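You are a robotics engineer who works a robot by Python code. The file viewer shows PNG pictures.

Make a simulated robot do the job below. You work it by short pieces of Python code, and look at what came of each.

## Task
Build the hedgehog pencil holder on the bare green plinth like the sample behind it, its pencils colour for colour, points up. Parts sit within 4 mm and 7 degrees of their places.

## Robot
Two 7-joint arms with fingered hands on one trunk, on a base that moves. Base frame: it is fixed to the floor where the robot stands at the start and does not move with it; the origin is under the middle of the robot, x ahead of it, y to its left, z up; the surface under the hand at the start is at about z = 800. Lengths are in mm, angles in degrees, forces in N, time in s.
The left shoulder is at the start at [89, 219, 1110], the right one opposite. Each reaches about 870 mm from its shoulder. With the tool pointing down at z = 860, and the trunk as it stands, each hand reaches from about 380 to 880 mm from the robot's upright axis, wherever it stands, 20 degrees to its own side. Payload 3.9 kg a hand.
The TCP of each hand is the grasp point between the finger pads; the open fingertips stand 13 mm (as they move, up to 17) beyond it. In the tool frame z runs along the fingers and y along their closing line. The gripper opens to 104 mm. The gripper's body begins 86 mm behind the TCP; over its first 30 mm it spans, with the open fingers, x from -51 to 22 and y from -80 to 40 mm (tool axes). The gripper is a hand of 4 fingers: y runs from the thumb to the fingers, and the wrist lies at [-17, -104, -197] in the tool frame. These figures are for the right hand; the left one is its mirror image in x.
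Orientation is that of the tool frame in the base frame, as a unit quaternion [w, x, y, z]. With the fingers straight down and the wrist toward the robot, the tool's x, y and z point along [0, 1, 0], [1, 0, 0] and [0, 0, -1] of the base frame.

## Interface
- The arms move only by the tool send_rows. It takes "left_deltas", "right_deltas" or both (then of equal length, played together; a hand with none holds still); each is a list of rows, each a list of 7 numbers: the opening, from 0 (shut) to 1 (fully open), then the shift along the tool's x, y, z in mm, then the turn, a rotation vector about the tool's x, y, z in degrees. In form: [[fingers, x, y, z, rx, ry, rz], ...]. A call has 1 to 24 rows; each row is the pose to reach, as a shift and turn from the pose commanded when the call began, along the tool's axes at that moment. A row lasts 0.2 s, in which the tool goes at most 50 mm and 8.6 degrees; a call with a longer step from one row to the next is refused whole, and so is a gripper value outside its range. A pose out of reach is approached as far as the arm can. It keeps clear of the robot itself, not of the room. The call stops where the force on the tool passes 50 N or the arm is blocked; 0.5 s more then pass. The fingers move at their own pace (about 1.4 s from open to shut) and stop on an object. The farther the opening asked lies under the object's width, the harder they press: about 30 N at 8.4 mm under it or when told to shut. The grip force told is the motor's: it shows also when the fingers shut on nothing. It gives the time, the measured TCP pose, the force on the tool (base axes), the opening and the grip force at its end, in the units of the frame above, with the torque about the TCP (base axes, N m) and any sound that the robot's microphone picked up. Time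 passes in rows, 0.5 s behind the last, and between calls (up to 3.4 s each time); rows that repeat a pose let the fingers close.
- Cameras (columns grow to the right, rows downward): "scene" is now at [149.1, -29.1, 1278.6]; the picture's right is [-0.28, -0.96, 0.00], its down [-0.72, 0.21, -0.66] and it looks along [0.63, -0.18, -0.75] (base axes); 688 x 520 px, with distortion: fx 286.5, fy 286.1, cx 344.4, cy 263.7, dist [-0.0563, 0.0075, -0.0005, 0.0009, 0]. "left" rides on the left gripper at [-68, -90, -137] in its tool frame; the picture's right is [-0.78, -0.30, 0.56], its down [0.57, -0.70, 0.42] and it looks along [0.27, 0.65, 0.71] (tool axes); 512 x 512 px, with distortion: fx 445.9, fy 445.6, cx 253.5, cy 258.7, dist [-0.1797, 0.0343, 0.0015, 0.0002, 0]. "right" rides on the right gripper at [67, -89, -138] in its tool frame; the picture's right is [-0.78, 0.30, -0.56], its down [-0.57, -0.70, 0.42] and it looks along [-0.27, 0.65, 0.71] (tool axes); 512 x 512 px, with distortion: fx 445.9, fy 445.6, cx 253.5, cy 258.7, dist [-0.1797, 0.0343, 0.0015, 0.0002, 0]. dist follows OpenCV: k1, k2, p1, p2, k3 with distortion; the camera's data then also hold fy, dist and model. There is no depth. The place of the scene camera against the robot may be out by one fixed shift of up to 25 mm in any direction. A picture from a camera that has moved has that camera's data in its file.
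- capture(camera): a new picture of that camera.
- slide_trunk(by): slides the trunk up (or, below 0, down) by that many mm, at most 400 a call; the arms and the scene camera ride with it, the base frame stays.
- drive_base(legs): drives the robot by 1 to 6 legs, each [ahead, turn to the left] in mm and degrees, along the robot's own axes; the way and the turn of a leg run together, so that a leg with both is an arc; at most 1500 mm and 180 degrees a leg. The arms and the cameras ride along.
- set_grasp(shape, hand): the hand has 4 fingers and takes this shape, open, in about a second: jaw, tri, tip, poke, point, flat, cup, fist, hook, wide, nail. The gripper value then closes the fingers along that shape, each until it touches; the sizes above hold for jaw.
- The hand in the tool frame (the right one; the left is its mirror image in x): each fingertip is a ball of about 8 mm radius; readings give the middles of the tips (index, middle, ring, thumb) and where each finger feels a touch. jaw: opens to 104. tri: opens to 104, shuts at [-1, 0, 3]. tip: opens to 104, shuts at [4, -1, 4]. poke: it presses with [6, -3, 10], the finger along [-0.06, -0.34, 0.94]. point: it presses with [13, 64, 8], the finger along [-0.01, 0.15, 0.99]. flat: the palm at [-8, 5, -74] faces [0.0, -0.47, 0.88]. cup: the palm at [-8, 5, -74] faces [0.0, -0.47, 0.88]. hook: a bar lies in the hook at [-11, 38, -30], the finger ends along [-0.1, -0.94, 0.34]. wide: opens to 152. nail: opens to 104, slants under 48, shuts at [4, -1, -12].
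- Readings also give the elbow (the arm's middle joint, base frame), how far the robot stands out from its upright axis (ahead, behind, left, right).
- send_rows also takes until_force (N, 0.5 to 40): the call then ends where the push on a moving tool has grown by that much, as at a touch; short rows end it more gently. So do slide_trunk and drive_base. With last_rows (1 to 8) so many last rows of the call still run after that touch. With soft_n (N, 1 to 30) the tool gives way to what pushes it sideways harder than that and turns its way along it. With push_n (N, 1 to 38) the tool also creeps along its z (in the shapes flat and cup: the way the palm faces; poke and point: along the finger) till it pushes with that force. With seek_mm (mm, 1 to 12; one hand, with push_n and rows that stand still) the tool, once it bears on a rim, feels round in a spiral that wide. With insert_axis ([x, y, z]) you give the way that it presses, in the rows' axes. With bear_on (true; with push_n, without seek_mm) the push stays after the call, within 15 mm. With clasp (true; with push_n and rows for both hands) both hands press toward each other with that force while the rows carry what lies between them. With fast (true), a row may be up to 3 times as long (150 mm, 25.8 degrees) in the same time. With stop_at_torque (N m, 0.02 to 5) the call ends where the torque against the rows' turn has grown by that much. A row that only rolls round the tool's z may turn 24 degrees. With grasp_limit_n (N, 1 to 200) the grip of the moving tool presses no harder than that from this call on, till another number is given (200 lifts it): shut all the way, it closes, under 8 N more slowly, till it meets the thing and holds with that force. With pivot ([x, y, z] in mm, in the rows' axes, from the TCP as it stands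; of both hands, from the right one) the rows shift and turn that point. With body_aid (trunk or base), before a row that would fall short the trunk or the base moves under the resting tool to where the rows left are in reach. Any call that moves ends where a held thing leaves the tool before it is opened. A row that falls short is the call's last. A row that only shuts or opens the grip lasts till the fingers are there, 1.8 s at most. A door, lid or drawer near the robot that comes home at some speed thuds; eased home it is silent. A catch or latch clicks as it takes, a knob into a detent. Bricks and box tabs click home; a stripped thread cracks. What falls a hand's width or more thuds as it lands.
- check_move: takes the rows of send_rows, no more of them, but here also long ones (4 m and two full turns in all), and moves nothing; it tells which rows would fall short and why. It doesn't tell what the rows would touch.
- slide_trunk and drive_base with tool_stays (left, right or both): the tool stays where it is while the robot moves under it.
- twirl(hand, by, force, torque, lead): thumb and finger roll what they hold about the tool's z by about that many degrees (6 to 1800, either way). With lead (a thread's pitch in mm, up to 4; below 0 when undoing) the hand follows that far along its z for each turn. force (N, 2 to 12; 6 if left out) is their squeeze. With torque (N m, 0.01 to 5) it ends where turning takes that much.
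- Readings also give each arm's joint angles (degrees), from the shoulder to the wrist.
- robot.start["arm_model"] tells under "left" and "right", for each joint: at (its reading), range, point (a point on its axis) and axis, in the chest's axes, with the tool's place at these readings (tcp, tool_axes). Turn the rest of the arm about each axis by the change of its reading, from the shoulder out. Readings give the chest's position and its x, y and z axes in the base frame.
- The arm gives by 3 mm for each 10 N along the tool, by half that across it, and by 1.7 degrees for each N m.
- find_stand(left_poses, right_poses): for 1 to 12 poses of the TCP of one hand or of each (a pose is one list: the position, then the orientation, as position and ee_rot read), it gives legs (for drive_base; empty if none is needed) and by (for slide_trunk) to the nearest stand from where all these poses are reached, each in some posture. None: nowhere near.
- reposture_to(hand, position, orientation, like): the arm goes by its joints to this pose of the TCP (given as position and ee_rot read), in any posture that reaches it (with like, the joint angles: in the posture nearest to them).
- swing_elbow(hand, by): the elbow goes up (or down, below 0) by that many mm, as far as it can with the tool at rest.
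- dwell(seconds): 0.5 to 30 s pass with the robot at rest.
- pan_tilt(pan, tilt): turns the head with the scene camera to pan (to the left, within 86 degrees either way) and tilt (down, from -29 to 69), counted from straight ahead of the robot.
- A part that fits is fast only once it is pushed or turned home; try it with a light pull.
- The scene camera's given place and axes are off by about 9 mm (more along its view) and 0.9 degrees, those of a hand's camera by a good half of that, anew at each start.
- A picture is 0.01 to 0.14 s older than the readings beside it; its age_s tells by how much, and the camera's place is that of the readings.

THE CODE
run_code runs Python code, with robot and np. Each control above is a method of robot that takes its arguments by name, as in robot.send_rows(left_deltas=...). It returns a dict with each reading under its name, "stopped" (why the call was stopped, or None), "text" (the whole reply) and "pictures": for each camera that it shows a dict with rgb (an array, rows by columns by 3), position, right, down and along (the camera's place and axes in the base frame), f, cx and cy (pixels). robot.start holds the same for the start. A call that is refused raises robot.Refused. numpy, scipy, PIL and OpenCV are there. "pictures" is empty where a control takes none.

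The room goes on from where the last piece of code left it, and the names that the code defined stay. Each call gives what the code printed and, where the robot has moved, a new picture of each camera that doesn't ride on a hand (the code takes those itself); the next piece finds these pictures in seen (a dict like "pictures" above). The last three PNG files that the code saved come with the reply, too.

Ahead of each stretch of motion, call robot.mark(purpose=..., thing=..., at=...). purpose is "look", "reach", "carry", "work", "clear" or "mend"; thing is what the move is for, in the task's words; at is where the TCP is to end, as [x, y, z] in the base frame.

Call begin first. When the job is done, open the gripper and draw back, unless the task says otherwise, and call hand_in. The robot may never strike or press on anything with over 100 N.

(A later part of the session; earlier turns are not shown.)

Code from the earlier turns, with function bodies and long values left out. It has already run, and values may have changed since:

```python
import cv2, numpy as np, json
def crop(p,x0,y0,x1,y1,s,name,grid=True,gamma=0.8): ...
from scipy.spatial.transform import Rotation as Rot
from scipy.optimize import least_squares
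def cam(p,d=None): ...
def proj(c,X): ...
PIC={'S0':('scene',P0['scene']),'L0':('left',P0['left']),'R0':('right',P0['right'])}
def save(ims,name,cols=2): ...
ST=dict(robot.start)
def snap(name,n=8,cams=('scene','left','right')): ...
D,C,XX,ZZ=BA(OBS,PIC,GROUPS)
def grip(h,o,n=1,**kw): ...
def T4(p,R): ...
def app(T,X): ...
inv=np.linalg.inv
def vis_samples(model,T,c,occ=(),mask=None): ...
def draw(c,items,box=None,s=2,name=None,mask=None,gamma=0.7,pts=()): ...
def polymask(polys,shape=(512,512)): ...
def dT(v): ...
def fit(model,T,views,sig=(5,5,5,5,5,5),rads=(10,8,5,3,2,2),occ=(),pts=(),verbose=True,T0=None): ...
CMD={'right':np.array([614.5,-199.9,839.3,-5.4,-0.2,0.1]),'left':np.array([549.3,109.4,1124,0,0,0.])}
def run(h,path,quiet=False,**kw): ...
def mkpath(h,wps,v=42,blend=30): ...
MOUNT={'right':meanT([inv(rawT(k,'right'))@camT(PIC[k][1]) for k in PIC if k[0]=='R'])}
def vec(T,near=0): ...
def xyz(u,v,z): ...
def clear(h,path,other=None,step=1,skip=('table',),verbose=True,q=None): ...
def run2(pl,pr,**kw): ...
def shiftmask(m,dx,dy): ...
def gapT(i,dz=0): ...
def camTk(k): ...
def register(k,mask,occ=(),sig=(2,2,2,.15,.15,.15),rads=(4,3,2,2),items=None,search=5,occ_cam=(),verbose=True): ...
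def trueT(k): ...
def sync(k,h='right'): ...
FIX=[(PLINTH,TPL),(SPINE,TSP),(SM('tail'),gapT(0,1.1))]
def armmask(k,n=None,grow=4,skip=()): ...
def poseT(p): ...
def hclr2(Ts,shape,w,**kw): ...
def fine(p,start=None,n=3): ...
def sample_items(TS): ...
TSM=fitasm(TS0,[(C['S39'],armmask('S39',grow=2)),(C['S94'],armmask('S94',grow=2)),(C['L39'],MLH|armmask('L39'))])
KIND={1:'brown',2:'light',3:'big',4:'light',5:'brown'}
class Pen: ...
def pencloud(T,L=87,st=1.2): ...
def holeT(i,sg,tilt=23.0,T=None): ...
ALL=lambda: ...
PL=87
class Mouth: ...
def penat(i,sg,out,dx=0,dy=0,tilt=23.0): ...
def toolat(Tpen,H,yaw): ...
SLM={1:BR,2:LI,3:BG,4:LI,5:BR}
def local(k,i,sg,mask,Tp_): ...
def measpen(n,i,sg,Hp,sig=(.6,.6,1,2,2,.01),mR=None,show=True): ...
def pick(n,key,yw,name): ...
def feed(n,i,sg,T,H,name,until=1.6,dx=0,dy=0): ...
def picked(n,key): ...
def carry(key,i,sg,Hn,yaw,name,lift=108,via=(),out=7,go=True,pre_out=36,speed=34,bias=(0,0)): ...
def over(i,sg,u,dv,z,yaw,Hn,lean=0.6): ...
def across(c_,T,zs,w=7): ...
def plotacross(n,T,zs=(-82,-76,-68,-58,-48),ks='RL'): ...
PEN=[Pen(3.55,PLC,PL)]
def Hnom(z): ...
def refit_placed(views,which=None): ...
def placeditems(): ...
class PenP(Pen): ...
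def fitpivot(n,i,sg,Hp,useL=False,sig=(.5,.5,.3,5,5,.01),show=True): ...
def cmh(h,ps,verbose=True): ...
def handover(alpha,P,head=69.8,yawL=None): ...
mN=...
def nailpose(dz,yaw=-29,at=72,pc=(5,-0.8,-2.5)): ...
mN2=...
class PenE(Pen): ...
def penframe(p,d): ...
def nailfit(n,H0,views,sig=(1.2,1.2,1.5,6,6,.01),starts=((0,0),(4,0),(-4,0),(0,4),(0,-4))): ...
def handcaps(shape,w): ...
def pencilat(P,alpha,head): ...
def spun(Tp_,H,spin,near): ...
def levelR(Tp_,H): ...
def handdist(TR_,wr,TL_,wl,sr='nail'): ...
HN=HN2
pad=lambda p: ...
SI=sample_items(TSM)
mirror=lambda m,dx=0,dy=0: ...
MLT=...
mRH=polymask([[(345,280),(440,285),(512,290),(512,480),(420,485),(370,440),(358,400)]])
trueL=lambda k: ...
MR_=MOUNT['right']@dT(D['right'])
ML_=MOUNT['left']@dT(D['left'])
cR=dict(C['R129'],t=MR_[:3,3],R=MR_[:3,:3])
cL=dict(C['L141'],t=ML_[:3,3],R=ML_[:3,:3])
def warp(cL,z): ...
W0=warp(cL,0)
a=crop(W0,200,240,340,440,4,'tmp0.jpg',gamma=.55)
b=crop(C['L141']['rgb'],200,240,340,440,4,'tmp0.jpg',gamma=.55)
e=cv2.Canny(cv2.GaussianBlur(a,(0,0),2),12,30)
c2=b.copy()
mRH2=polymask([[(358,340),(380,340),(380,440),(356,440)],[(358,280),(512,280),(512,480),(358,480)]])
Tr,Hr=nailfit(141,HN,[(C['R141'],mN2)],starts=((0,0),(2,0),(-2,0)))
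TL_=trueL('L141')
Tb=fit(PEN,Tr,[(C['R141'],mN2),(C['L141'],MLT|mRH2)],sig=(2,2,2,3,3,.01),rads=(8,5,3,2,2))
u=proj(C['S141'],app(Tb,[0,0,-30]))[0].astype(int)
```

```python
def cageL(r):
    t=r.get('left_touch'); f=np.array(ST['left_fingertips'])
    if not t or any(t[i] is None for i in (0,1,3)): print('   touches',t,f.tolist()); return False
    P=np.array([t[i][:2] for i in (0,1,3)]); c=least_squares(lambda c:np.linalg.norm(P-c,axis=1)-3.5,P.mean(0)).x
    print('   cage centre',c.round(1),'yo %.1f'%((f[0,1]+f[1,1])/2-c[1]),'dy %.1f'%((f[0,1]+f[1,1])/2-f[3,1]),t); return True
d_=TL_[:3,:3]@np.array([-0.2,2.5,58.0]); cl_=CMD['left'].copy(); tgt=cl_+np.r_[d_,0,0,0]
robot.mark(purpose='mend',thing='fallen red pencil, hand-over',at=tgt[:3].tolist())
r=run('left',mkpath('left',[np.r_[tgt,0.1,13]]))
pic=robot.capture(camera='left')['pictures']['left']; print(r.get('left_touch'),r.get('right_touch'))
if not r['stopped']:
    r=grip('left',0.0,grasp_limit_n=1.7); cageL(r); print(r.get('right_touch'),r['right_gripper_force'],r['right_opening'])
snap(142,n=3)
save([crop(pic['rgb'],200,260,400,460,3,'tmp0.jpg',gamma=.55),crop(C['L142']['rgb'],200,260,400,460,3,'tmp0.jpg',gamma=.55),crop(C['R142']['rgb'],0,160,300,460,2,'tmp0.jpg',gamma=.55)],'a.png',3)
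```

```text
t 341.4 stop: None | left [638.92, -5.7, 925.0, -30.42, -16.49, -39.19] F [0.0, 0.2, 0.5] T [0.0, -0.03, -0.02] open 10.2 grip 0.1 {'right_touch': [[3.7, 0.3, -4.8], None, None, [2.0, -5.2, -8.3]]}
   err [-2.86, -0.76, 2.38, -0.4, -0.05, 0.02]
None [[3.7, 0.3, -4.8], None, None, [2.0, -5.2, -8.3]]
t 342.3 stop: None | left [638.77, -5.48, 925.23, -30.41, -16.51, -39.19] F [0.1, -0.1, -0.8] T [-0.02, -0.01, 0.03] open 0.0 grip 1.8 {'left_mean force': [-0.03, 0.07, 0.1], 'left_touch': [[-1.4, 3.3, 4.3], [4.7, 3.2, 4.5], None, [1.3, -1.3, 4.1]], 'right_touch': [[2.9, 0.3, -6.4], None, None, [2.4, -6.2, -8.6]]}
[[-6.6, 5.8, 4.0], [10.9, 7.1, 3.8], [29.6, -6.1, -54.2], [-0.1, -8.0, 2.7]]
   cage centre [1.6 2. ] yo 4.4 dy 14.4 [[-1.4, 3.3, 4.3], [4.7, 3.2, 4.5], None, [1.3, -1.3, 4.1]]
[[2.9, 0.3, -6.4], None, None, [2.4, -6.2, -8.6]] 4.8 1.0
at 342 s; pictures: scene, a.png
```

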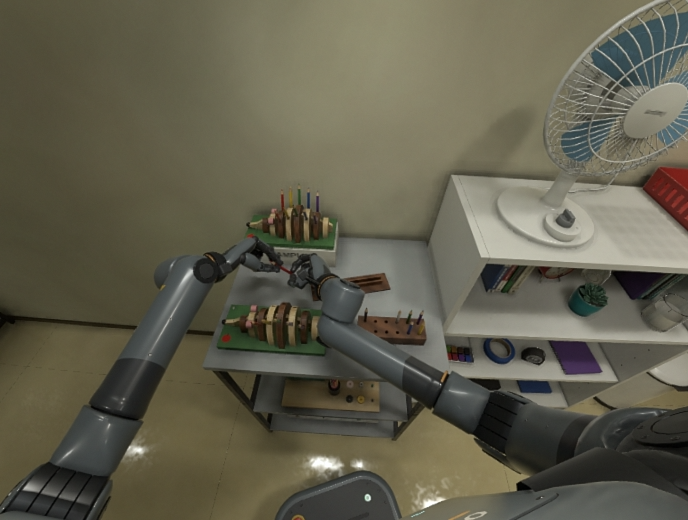

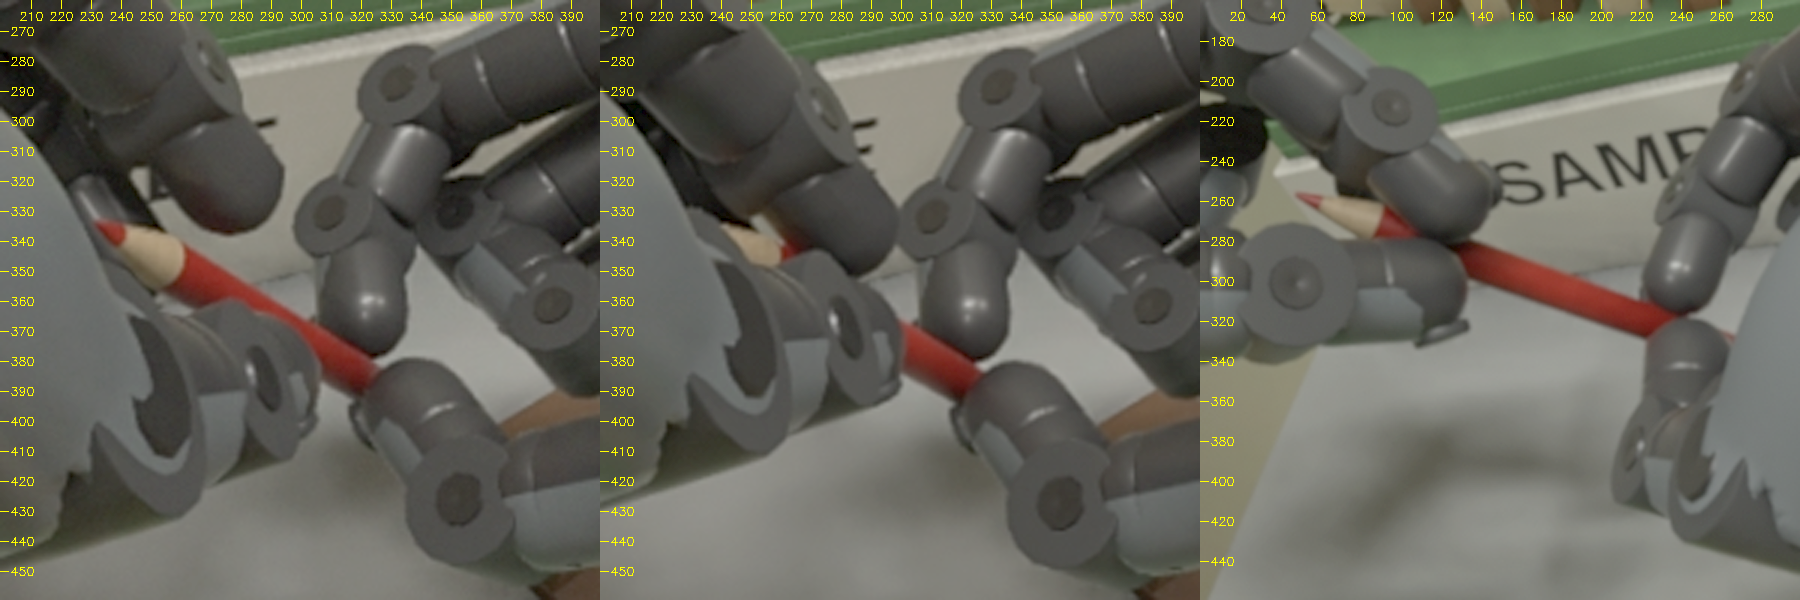

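```python
robot.mark(purpose='clear',thing='red pencil, hand-over',at=CMD['right'][:3].tolist())
r=grip('right',0.2); cageL(r)
snap(143,n=4)
register('R143',mN|polymask([[(0,120),(90,170),(155,240),(150,285),(135,335),(0,345)]]),items=SI,search=3,sig=(3,3,3,.3,.3,.3))
MLQ=polymask([[(0,185),(90,150),(125,148),(160,168),(240,220),(285,285),(303,330),(298,350),(303,370),(302,398),(285,410),(255,425),(175,445),(150,432),(75,392),(0,490)]])
register('L143',MLQ|polymask([[(295,260),(512,230),(512,512),(315,512)]]),items=SI,search=5,sig=(4,4,4,.3,.3,.3))
TL_=trueL('L143'); print(vec(TL_,-30).round(1),CMD['left'].round(1))
HL=T4([1.8,4.2,-17],Rot.from_euler('x',3.0,degrees=True).as_matrix()@np.diag([1,-1,-1.]))
T=fit(PEN,TL_@HL,[(C['L143'],MLQ),(C['R143'],mN|polymask([[(0,120),(90,170),(155,240),(150,285),(135,335),(0,345)]]))],sig=(1.5,1.5,2,5,5,.01),rads=(10,6,4,3,2,2)); HL=inv(TL_)@T; print(app(HL,[[0,0,0],[0,0,-20.5],[0,0,-PL]]).round(1))
save([draw(C['L143'],[(PEN,T)],(220,300,380,440),5,None,None,0.6),draw(C['R143'],[(PEN,T)],(30,220,300,400),3,None,None,0.6)],'a.png',2)
```

```text
t 343.7 stop: None | right [642.64, -36.5, 874.78, -32.81, -0.01, 54.15] F [0.6, -1.0, 0.6] T [-0.03, 0.0, 0.0] open 20.9 grip 0.1 {'left_touch': [[-1.0, 3.9, 2.8], [5.1, 5.9, 2.9], None, [0.7, 0.0, 2.5]], 'right_mean force': [0.14, 0.32, 0.37]}
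[[8.6, 17.2, -12.7], [-10.9, -2.6, -45.6], [-30.3, -6.6, -53.2], [-0.2, -19.1, -12.3]]
   cage centre [2.5 3.2] yo 3.9 dy 15.2 [[-1.0, 3.9, 2.8], [5.1, 5.9, 2.9], None, [0.7, 0.0, 2.5]]
reg R143 [1.81, -0.32, -1.95, -0.3, -0.06, 0.3] n 1126 med 0.26
reg L143 [-4.85, 1.24, -1.05, -0.04, 0.27, -0.18] n 571 med 0.18
[639.8  -1.4 924.7 -30.5 -16.4 -39.5] [641.8  -4.9 922.6 -30.  -16.4 -39.2]
fit [646.29, 9.34, 937.86, 59.72, -12.23, 38.86] n [43, 55] med px 0.37 sd [1.02, 0.74, 1.4, 0.65, 0.84, 0.01]
[[  1.3   5.2 -17.4]
 [  1.5   3.8   3.1]
 [  2.3  -1.   69.4]]
at 344 s; pictures: scene, a.png
```

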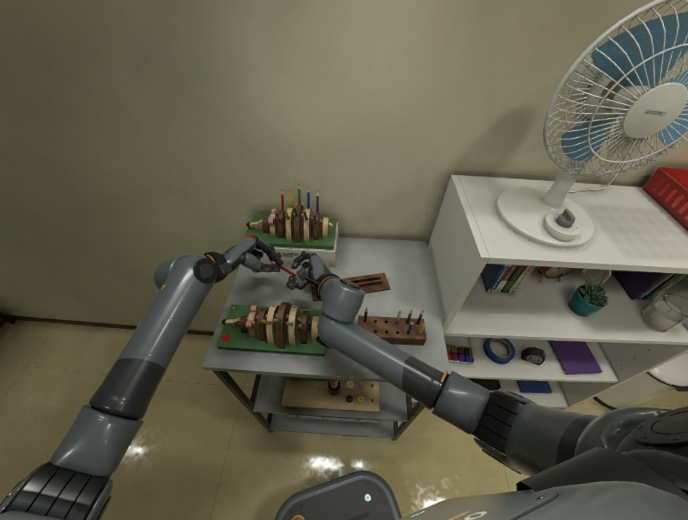

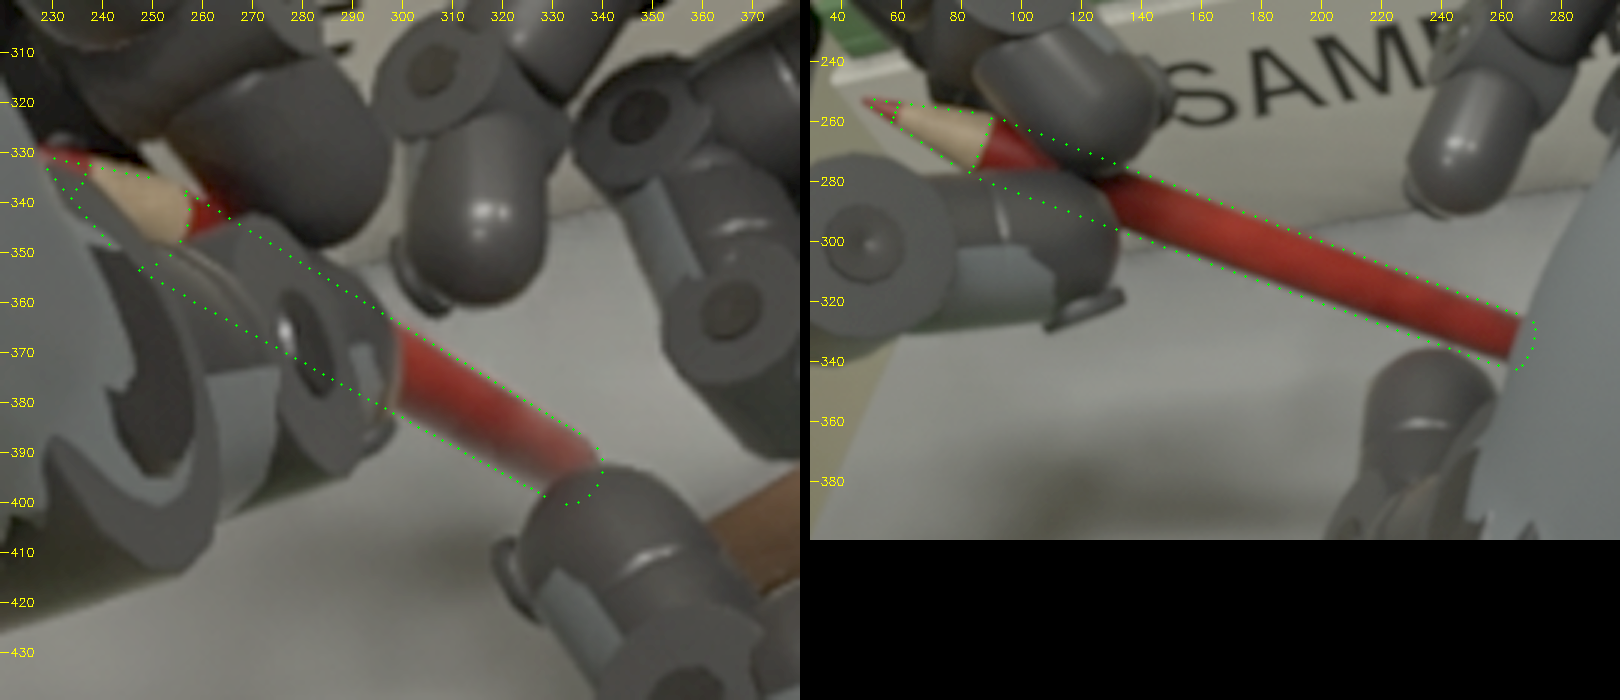

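```python
def syncL(k): old=CMD['left'].copy(); CMD['left']=vec(trueL(k),old[3]); print('syncL',np.round(CMD['left']-old,2).tolist())
sync('R143'); syncL('L143')
YL=-92
hvL=toolat(penat(5,1,9),HL,YL); preL=toolat(penat(5,1,40),HL,YL); cl_=CMD['left'].copy(); cr_=CMD['right'].copy()
w1=cl_+np.r_[-TL_[:3,2]*32,0,0,0]; w2=toolat(T4(xyz(80,32,995),penat(5,1,0)[:3,:3]),HL,-65)
pl=mkpath('left',[np.r_[w1,0,12],np.r_[w2,0,26],np.r_[preL,0,22],np.r_[hvL,0,13]],blend=[10,25,15])
VIEW=np.r_[xyz(0,-138,968),20,0,0]
pr=mkpath('right',[np.r_[cr_+np.r_[-poseT(cr_)[:3,2]*35,0,0,0],0.2,16],np.r_[xyz(95,-125,950),-15,0,25,0.3],np.r_[VIEW,0.4]],blend=[12,35])
print(len(pl),len(pr),hvL.round(1)); n_=max(len(pr),len(pl)); pr,pl=pad(pr),pad(pl); hp=pencloud(HL,PL,3)
print(hclr2(fine(pr),'nail',25,lim=22),hclr2([poseT(VIEW)],'tri',104,lim=25)); print(hclr2(fine(pl,CMD['left']),'triL',0,lim=15,extra=hp))
A,ra,na=handcaps('nail',21); print('pencil-right',[round(float((np.linalg.norm(app(poseT(b_),hp)[:,None]-app(poseT(a_),A)[None],axis=2)-ra[None]).min())) for a_,b_ in zip(pr,pl)])
print('hands',[handdist(poseT(a_),25,poseT(b_),0)[0].round() for a_,b_ in zip(pr,pl)])
o=clear('right',pr); clear('left',np.vstack([pl[:-1],np.r_[toolat(penat(5,1,-26),HL,YL),0]]),other=o); print(cmh('right',pr),cmh('left',list(pl)+[toolat(penat(5,1,-26),HL,YL)]))
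cV=dict(C['R143']); Tc=poseT(VIEW)@MR_; cV['t'],cV['R']=Tc[:3,3],Tc[:3,:3]; print('mouth px',proj(cV,holeT(5,1)[:3,3]).round(),'cams in hole',app(inv(holeT(5,1)),[Tc[:3,3],(poseT(hvL)@ML_)[:3,3]]).round(), 'visible',len(vis_samples([Mouth('brown',1)],gapT(5,1.2),cV,[it for it in FIX if np.linalg.norm(it[1][:3,3]-gapT(5,1.2)[:3,3])>2]+placeditems())[0]))
```

```text
sync [-0.84, -0.26, -3.63, -0.96, 0.63, -0.07]
syncL [-1.93, 3.51, 2.07, -0.45, 0.03, -0.27]
16 14 [588.9  38.1 938.5 -92.    2.8 -22.6]
{} {}
{'brownL:held': 10.1, 'lightL:held': 14.8}
pencil-right [12, 26, 46, 64, 85, 108, 126, 133, 133, 130, 123, 119, 118, 118, 121, 124]
hands [np.float64(48.0), np.float64(64.0), np.float64(81.0), np.float64(91.0), np.float64(101.0), np.float64(109.0), np.float64(116.0), np.float64(115.0), np.float64(104.0), np.float64(95.0), np.float64(88.0), np.float64(84.0), np.float64(83.0), np.float64(82.0), np.float64(81.0), np.float64(82.0)]
right ik err 0.0 q [ 22.4  52.5 -47.3 132.1  24.1 -73.2  49.7] elbow [ 191.8 -430.2 1106. ] {'sbox': (56, 'idx', 0), 'shog': (63, 'idx', 0), 'block': (52, 'flange', 1), 'tab2': (65, 'ring', 0), 'arm': (32, 'thumbtip', 'thumbtip', 0)}
left ik err 0.0 q [ 63.3  23.4 -56.6  50.2 105.3 -83.5 -55.4] elbow [ 355.7  260.8 1175.3] {'arm': (45, 'thumbtip', 'thumbtip', 0)}
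    right every row is in reach
    left every row is in reach
True True
mouth px [[ 94. 148.]] cams in hole [[-217. -174.  170.]
 [ -90.   75.  210.]] visible 26
at 344 s; pictures: scene
```

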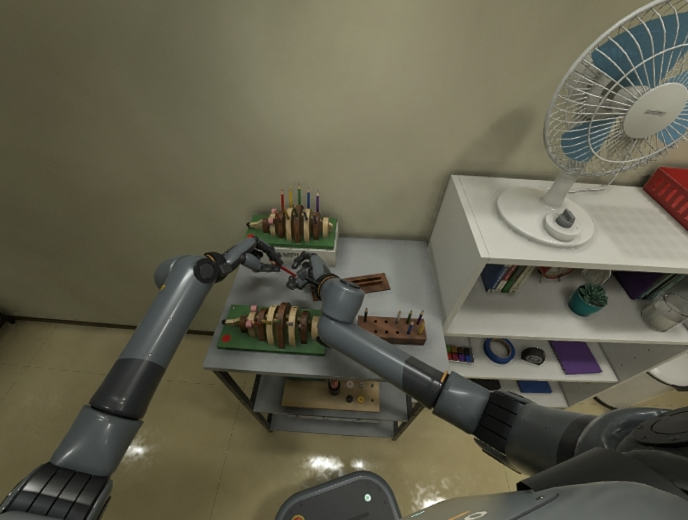

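```python
robot.mark(purpose='carry',thing='red pencil',at=hvL[:3].tolist())
r=run2(pl,pr); cageL(r)
snap(144)
save([cv2.resize(C[k]['rgb'],None,fx=1.7,fy=1.7,interpolation=cv2.INTER_CUBIC) for k in ('R144','L144')],'a.png',2)
```

```text
t 347.3 stop: None | left [587.73, 32.82, 937.2, -91.16, 3.13, -22.65] F [0.7, -0.3, 0.7] T [-0.02, 0.0, 0.0] open 0.2 grip 1.4 {'left_touch': [[-1.5, 4.3, 3.2], [4.6, 4.2, 2.8], None, [0.4, 0.0, 2.3]]}
   err [-1.19, -5.31, -1.28, 0.84, 0.28, -0.02]
t 347.3 stop: None | right [486.56, -94.81, 967.21, 19.99, -0.43, -0.01] F [-0.8, -0.2, -0.3] T [0.01, 0.01, 0.0] open 41.8 grip 0.1 {'left_touch': [[-1.5, 4.3, 3.2], [4.6, 4.2, 2.8], None, [0.4, 0.0, 2.3]]}
   err [2.13, 3.02, -0.79, -0.01, -0.43, -0.01]
   cage centre [1.6 3.1] yo 4.0 dy 15.2 [[-1.5, 4.3, 3.2], [4.6, 4.2, 2.8], None, [0.4, 0.0, 2.3]]
at 347 s; pictures: scene, a.png
```

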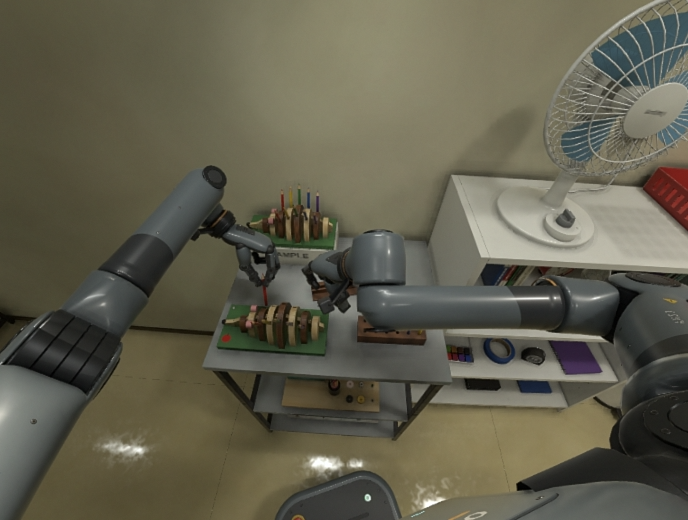

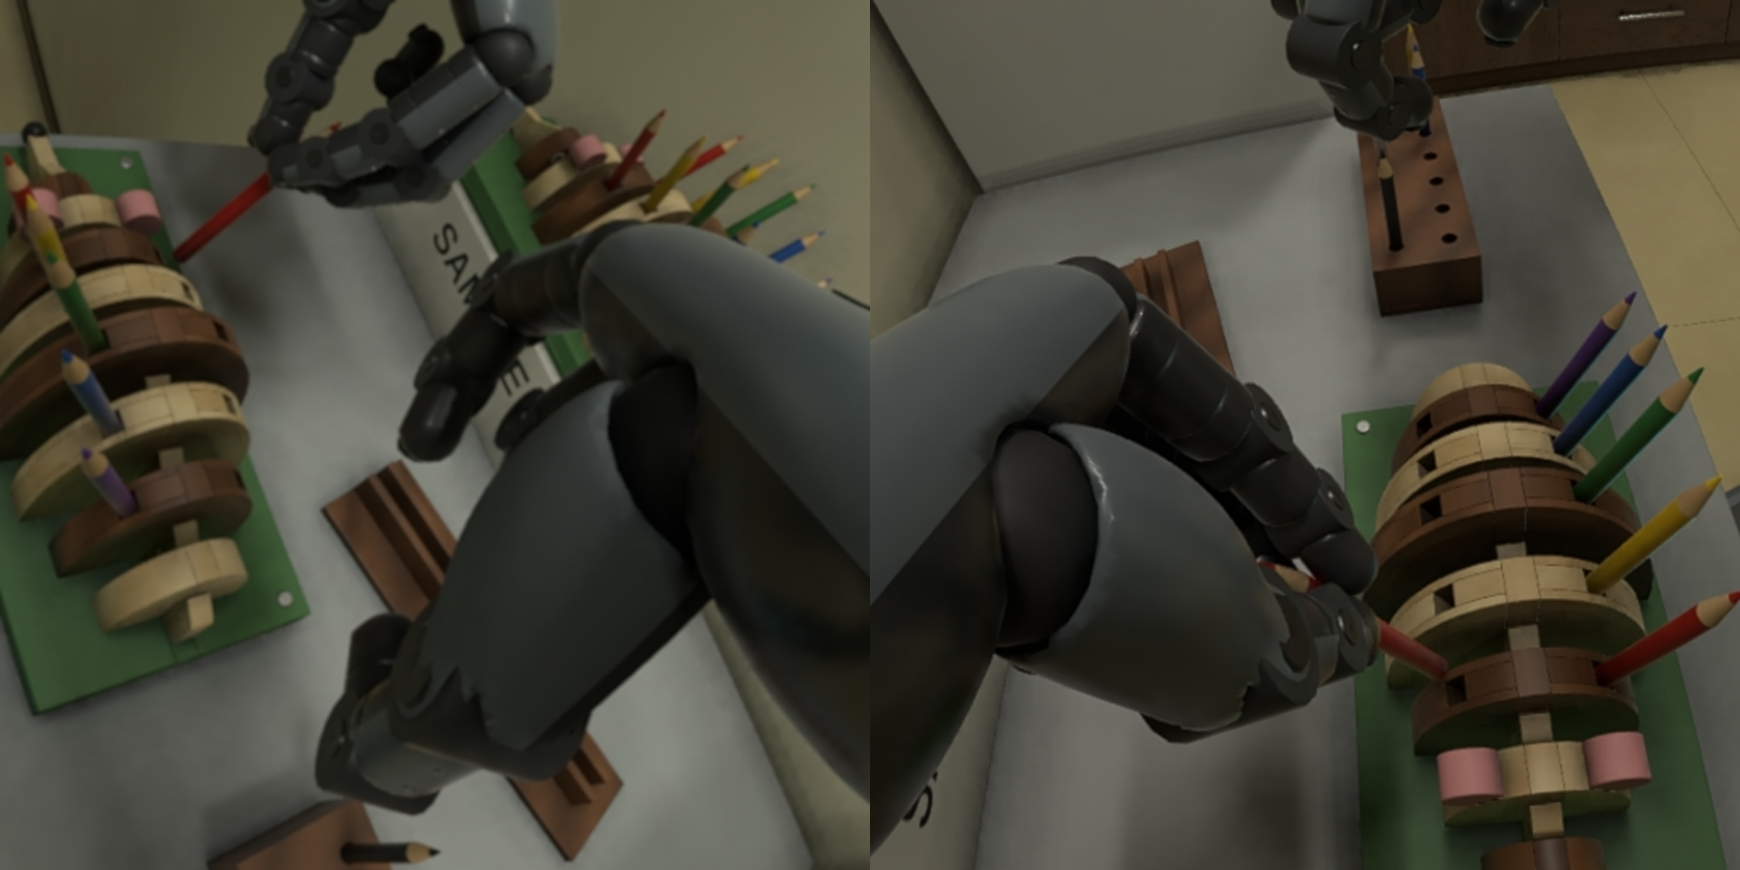

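```python
mRV=polymask([[(230,262),(240,215),(275,170),(290,140),(365,122),(420,135),(512,160),(512,512),(400,512),(340,465),(250,485),(180,465),(185,420),(205,360),(245,355),(275,280),(245,280)],[(140,75),(170,0),(335,0),(330,65),(265,125),(160,120),(150,100)]])
mLV=MLQ|polymask([[(230,0),(410,0),(410,35),(340,85),(270,85)]])
def measpenL(n,i,sg,Hp,sig=(1.2,1.2,1.2,4,4,.01),show=True,search=6):
    R_,L_='R%s'%n,'L%s'%n
    for k in (R_,L_): C[k]=cam(PIC[k][1],D[PIC[k][0]])
    register(L_,mLV,items=FIX,occ=placeditems(),occ_cam=[(PEN,inv(ML_)@Hp)],search=search,sig=(4,4,4,.3,.3,.3))
    T0=trueL(L_)@Hp
    P,R2,N=handcaps('triL',0); W=app(trueL(L_),P); c_=C[R_]; Y=(W-c_['t'])@c_['R']; m=np.zeros((512,512),np.uint8)
    for u,y,rr in zip(proj(c_,W),Y,R2):
        if y[2]>40 and np.hypot(y[0],y[1])<1.2*y[2]: cv2.circle(m,(int(u[0]),int(u[1])),int((rr+4)*446/y[2]+1),1,-1)
    mR=mRV|(m>0)
    register(R_,mR,items=FIX,occ=placeditems()+[(PEN,T0)],search=4,sig=(3,3,3,.3,.3,.3))
    a=local(L_,i,sg,mLV,T0); b=local(R_,i,sg,mR,T0); T0=trueL(L_)@Hp
    measpen.views=[(C[L_],mLV),(C[R_],mR)]
    T=fit(PEN,T0,measpen.views,sig=sig,rads=(6,4,3,2,2),occ=FIX+placeditems()); E=inv(holeT(i,sg))@T; H=inv(trueL(L_))@T
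    print('local',np.round(a,2),np.round(b,2),'| END in hole',app(E,[0,0,-PL]).round(2).tolist(),'tilt',np.degrees(E[:2,2]).round(1).tolist(),'| held point',H[:3,3].round(1).tolist(),'end',app(H,[0,0,-PL]).round(1).tolist())
    if show:
        ims=[]
        for (c_,m),w,s in zip(measpen.views,(32,26),(14,17)):
            u=proj(c_,app(holeT(i,sg),[0,0,10]))[0].astype(int)
            ims.append(draw(c_,[(PEN,T),([Mouth(KIND[i],sg)],gapT(i,1.2)),(SLM[i],gapT(i,1.2))],(u[0]-w,u[1]-w,u[0]+w,u[1]+w),s,None,m,gamma=0.5))
        save(ims,'b.png',2); plotacross(n,T,ks='LR')
    return T,H
T,H=measpenL(144,5,1,HL,show=False); T,H=measpenL(144,5,1,H)
```

```text
reg L144 [-1.08, 1.31, -1.81, 0.3, 0.04, -0.06] n 909 med 0.23
reg R144 [2.17, 2.32, -3.34, 0.15, 0.0, -0.05] n 1103 med 0.25
fit [596.36, 27.56, 953.12, -1.4, 6.53, 22.06] n [48, 68] med px 0.35 sd [0.73, 0.62, 0.46, 0.52, 0.59, 0.01]
local [0.2 0.2] [-0.2  0.2] | END in hole [1.54, -4.98, 8.94] tilt [-0.1, 0.6] | held point [1.4, 5.4, -17.0] end [2.5, -0.2, 69.8]
reg L144 [-1.08, 1.31, -1.81, 0.3, 0.04, -0.06] n 909 med 0.23
reg R144 [2.18, 2.32, -3.34, 0.15, 0.0, -0.04] n 1105 med 0.25
fit [596.42, 27.33, 952.97, -1.39, 6.67, 22.12] n [47, 68] med px 0.42 sd [0.75, 0.62, 0.45, 0.53, 0.61, 0.01]
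local [0.2 0.2] [-0.2  0.2] | END in hole [1.56, -5.0, 8.85] tilt [0.0, 0.5] | held point [1.5, 5.7, -16.9] end [2.6, -0.2, 69.9]
at 347 s; pictures: b.png, a.png
```

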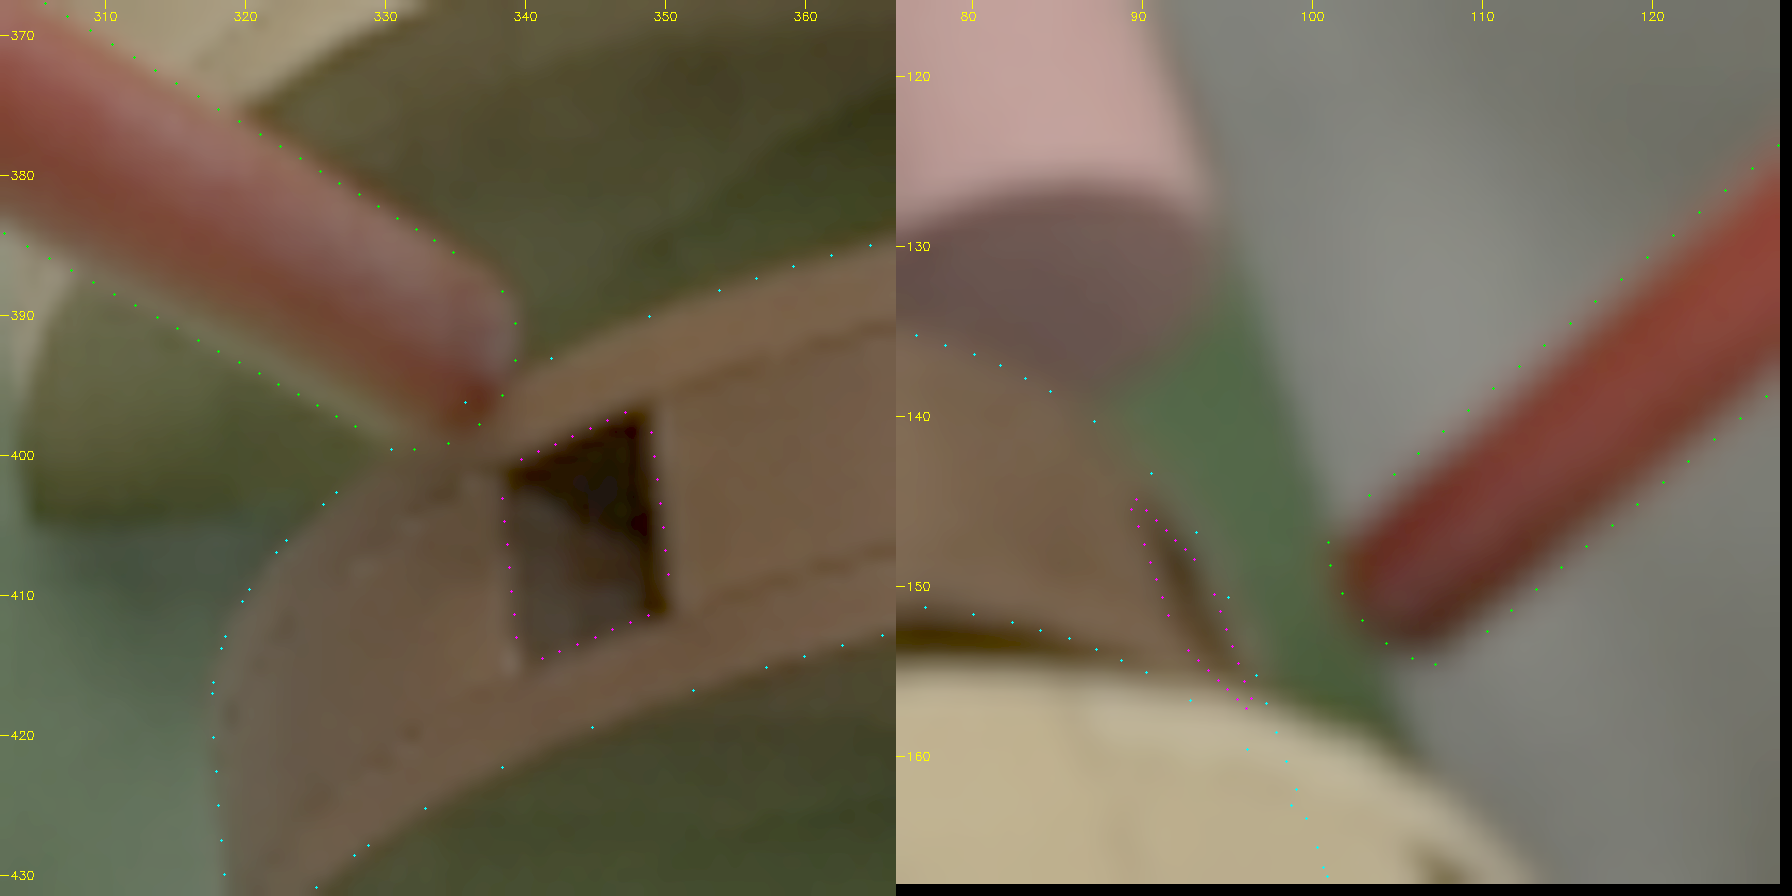

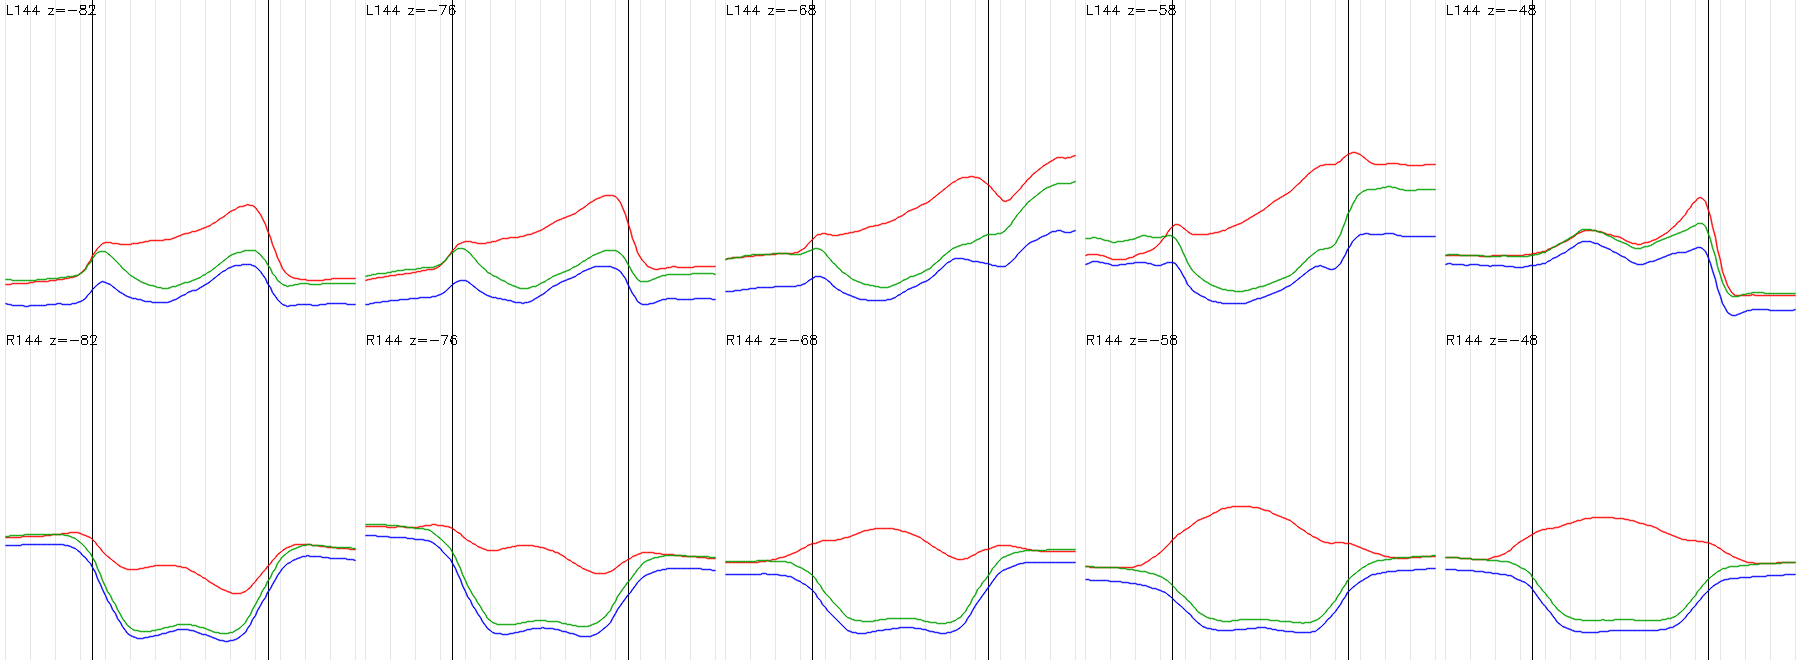

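```python
def shiftto(T,i,sg,out,dx=0,dy=0,tiltfix=True,tilt=23.0,h='right'):
    G=penat(i,sg,out,dx,dy,tilt); a,b=T[:3,2],G[:3,2]; R=Rot.from_rotvec(np.cross(a,b)).as_matrix() if tiltfix else np.eye(3)
    e0=app(T,[0,0,-PL]); e1=app(G,[0,0,-PL]); M=T4(e1-R@e0,R); c_=CMD[h]; return vec(M@poseT(c_),c_[3])
t=shiftto(T,5,1,3.5,tiltfix=False,h='left'); print((t-CMD['left']).round(2))
r=run('left',mkpath('left',[np.r_[t,0,4]]),until_force=2.5); cageL(r)
snap(145,cams=('right','left')); T,H=measpenL(145,5,1,H,search=4)
```

```text
[-1.6  5.9 -4.3  0.   0.   0. ]
t 348.2 stop: None | left [585.78, 39.43, 933.09, -91.05, 3.2, -22.71] F [0.4, -0.1, -0.6] T [0.01, -0.02, 0.02] open 0.2 grip 1.6 {'left_touch': [[-1.3, 3.4, 3.1], [4.9, 5.4, 3.3], None, [0.3, -0.4, 2.9]]}
   err [-1.53, -4.6, -1.08, 0.95, 0.35, -0.08]
   cage centre [2.2 2.8] yo 4.4 dy 15.2 [[-1.3, 3.4, 3.1], [4.9, 5.4, 3.3], None, [0.3, -0.4, 2.9]]
reg L145 [-1.24, 1.5, -1.37, 0.29, 0.0, 0.02] n 854 med 0.25
reg R145 [2.25, 2.42, -3.34, 0.16, 0.0, -0.05] n 1095 med 0.25
fit [595.0, 33.6, 948.9, -1.31, 6.86, 22.18] n [47, 71] med px 0.37 sd [0.75, 0.59, 0.52, 0.5, 0.61, 0.01]
local [0.1 0.1] [-0.4 -0. ] | END in hole [-0.23, 0.62, 3.74] tilt [0.2, 0.4] | held point [1.5, 5.6, -17.3] end [2.4, -0.4, 69.5]
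at 348 s; pictures: scene, b.png, a.png
```

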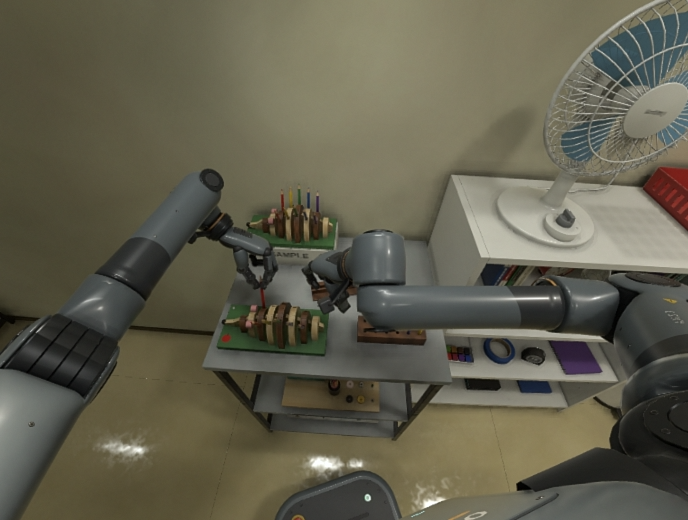

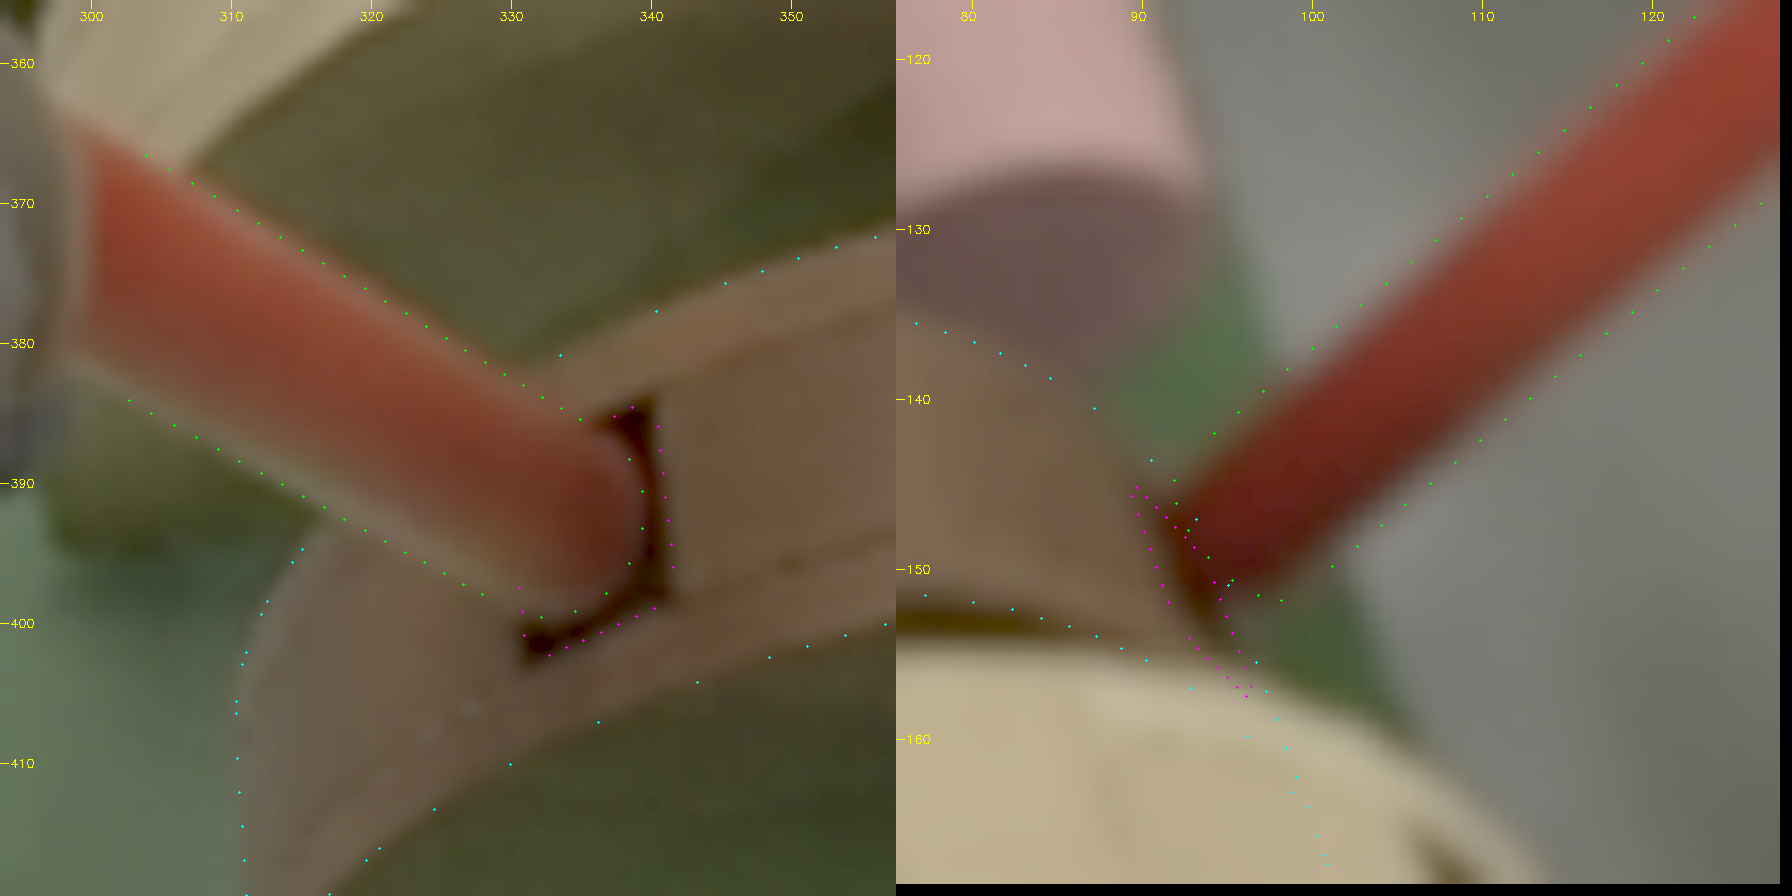

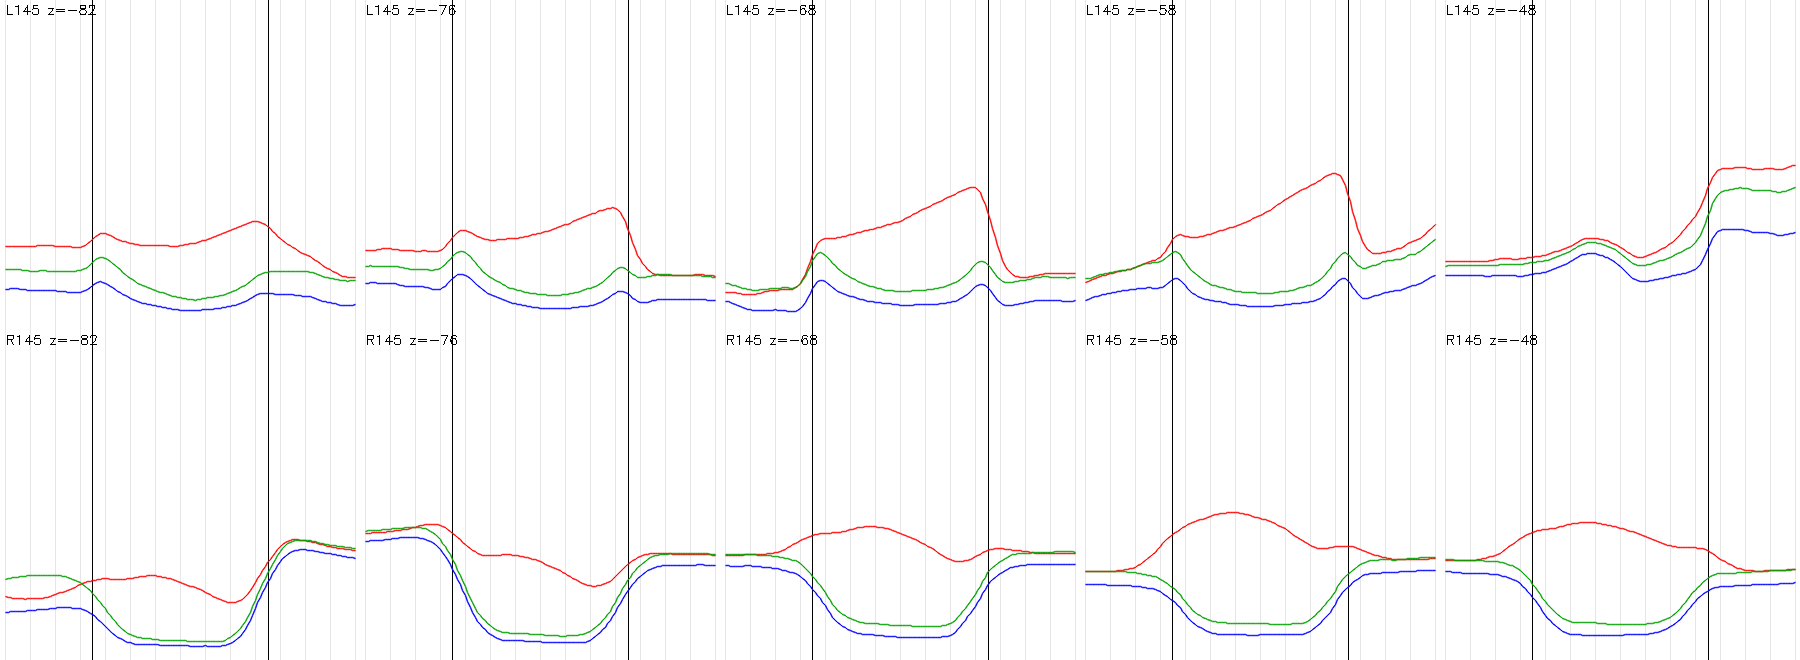

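```python
zs=(3,2,0.5,-1,-3,-6,-10,-14,-18.5,-21,-23,-24.5,-26)
p=[np.r_[shiftto(T,5,1,z,tiltfix=False,h='left'),0] for z in zs]
print(hclr2(fine(p,CMD['left'],1),'triL',0,lim=10))
robot.mark(purpose='work',thing='red pencil into its hole',at=p[-1][:3].tolist())
r=run('left',p,until_force=1.6); cageL(r); print('axial %.1f'%(np.array(r['left_wrist_force'])@holeT(5,1)[:3,2]))
snap(146,cams=('right','left')); T,H=measpenL(146,5,1,H,sig=(.6,.6,1,1.5,1.5,.01),search=4,show=False)
save([draw(C['L146'],[(PEN,T)],(220,300,360,440),6,None,None,0.6),draw(C['R146'],[(PEN,T)],(70,60,190,180),7,None,None,0.6)],'a.png',2)
```

```text
{}
t 351.0 stop: None | left [576.02, 43.68, 906.88, -91.1, 3.15, -22.57] F [-0.4, -0.7, 1.3] T [-0.03, -0.01, -0.01] open 0.2 grip 1.3 {'left_touch': [[-1.9, 4.4, 2.5], [4.6, 4.7, 3.2], None, [0.6, 0.6, 3.1]]}
   err [-0.35, -3.67, 0.18, 0.9, 0.3, 0.06]
   cage centre [1.4 3.9] yo 3.2 dy 14.2 [[-1.9, 4.4, 2.5], [4.6, 4.7, 3.2], None, [0.6, 0.6, 3.1]]
axial 1.1
reg L146 [-1.29, 0.38, -0.88, 0.26, 0.01, -0.01] n 792 med 0.32
reg R146 [2.27, 2.4, -3.26, 0.16, -0.01, -0.04] n 1089 med 0.25
fit [584.82, 36.94, 923.0, -1.32, 6.82, 22.1] n [10, 34] med px 0.52 sd [0.55, 0.47, 0.96, 0.55, 0.59, 0.01]
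local [0.1 0.2] [-0.2 -0.1] | END in hole [0.17, 0.27, -24.28] tilt [0.1, 0.4] | held point [1.4, 5.6, -17.3] end [2.3, -0.5, 69.4]
at 351 s; pictures: scene, a.png
```

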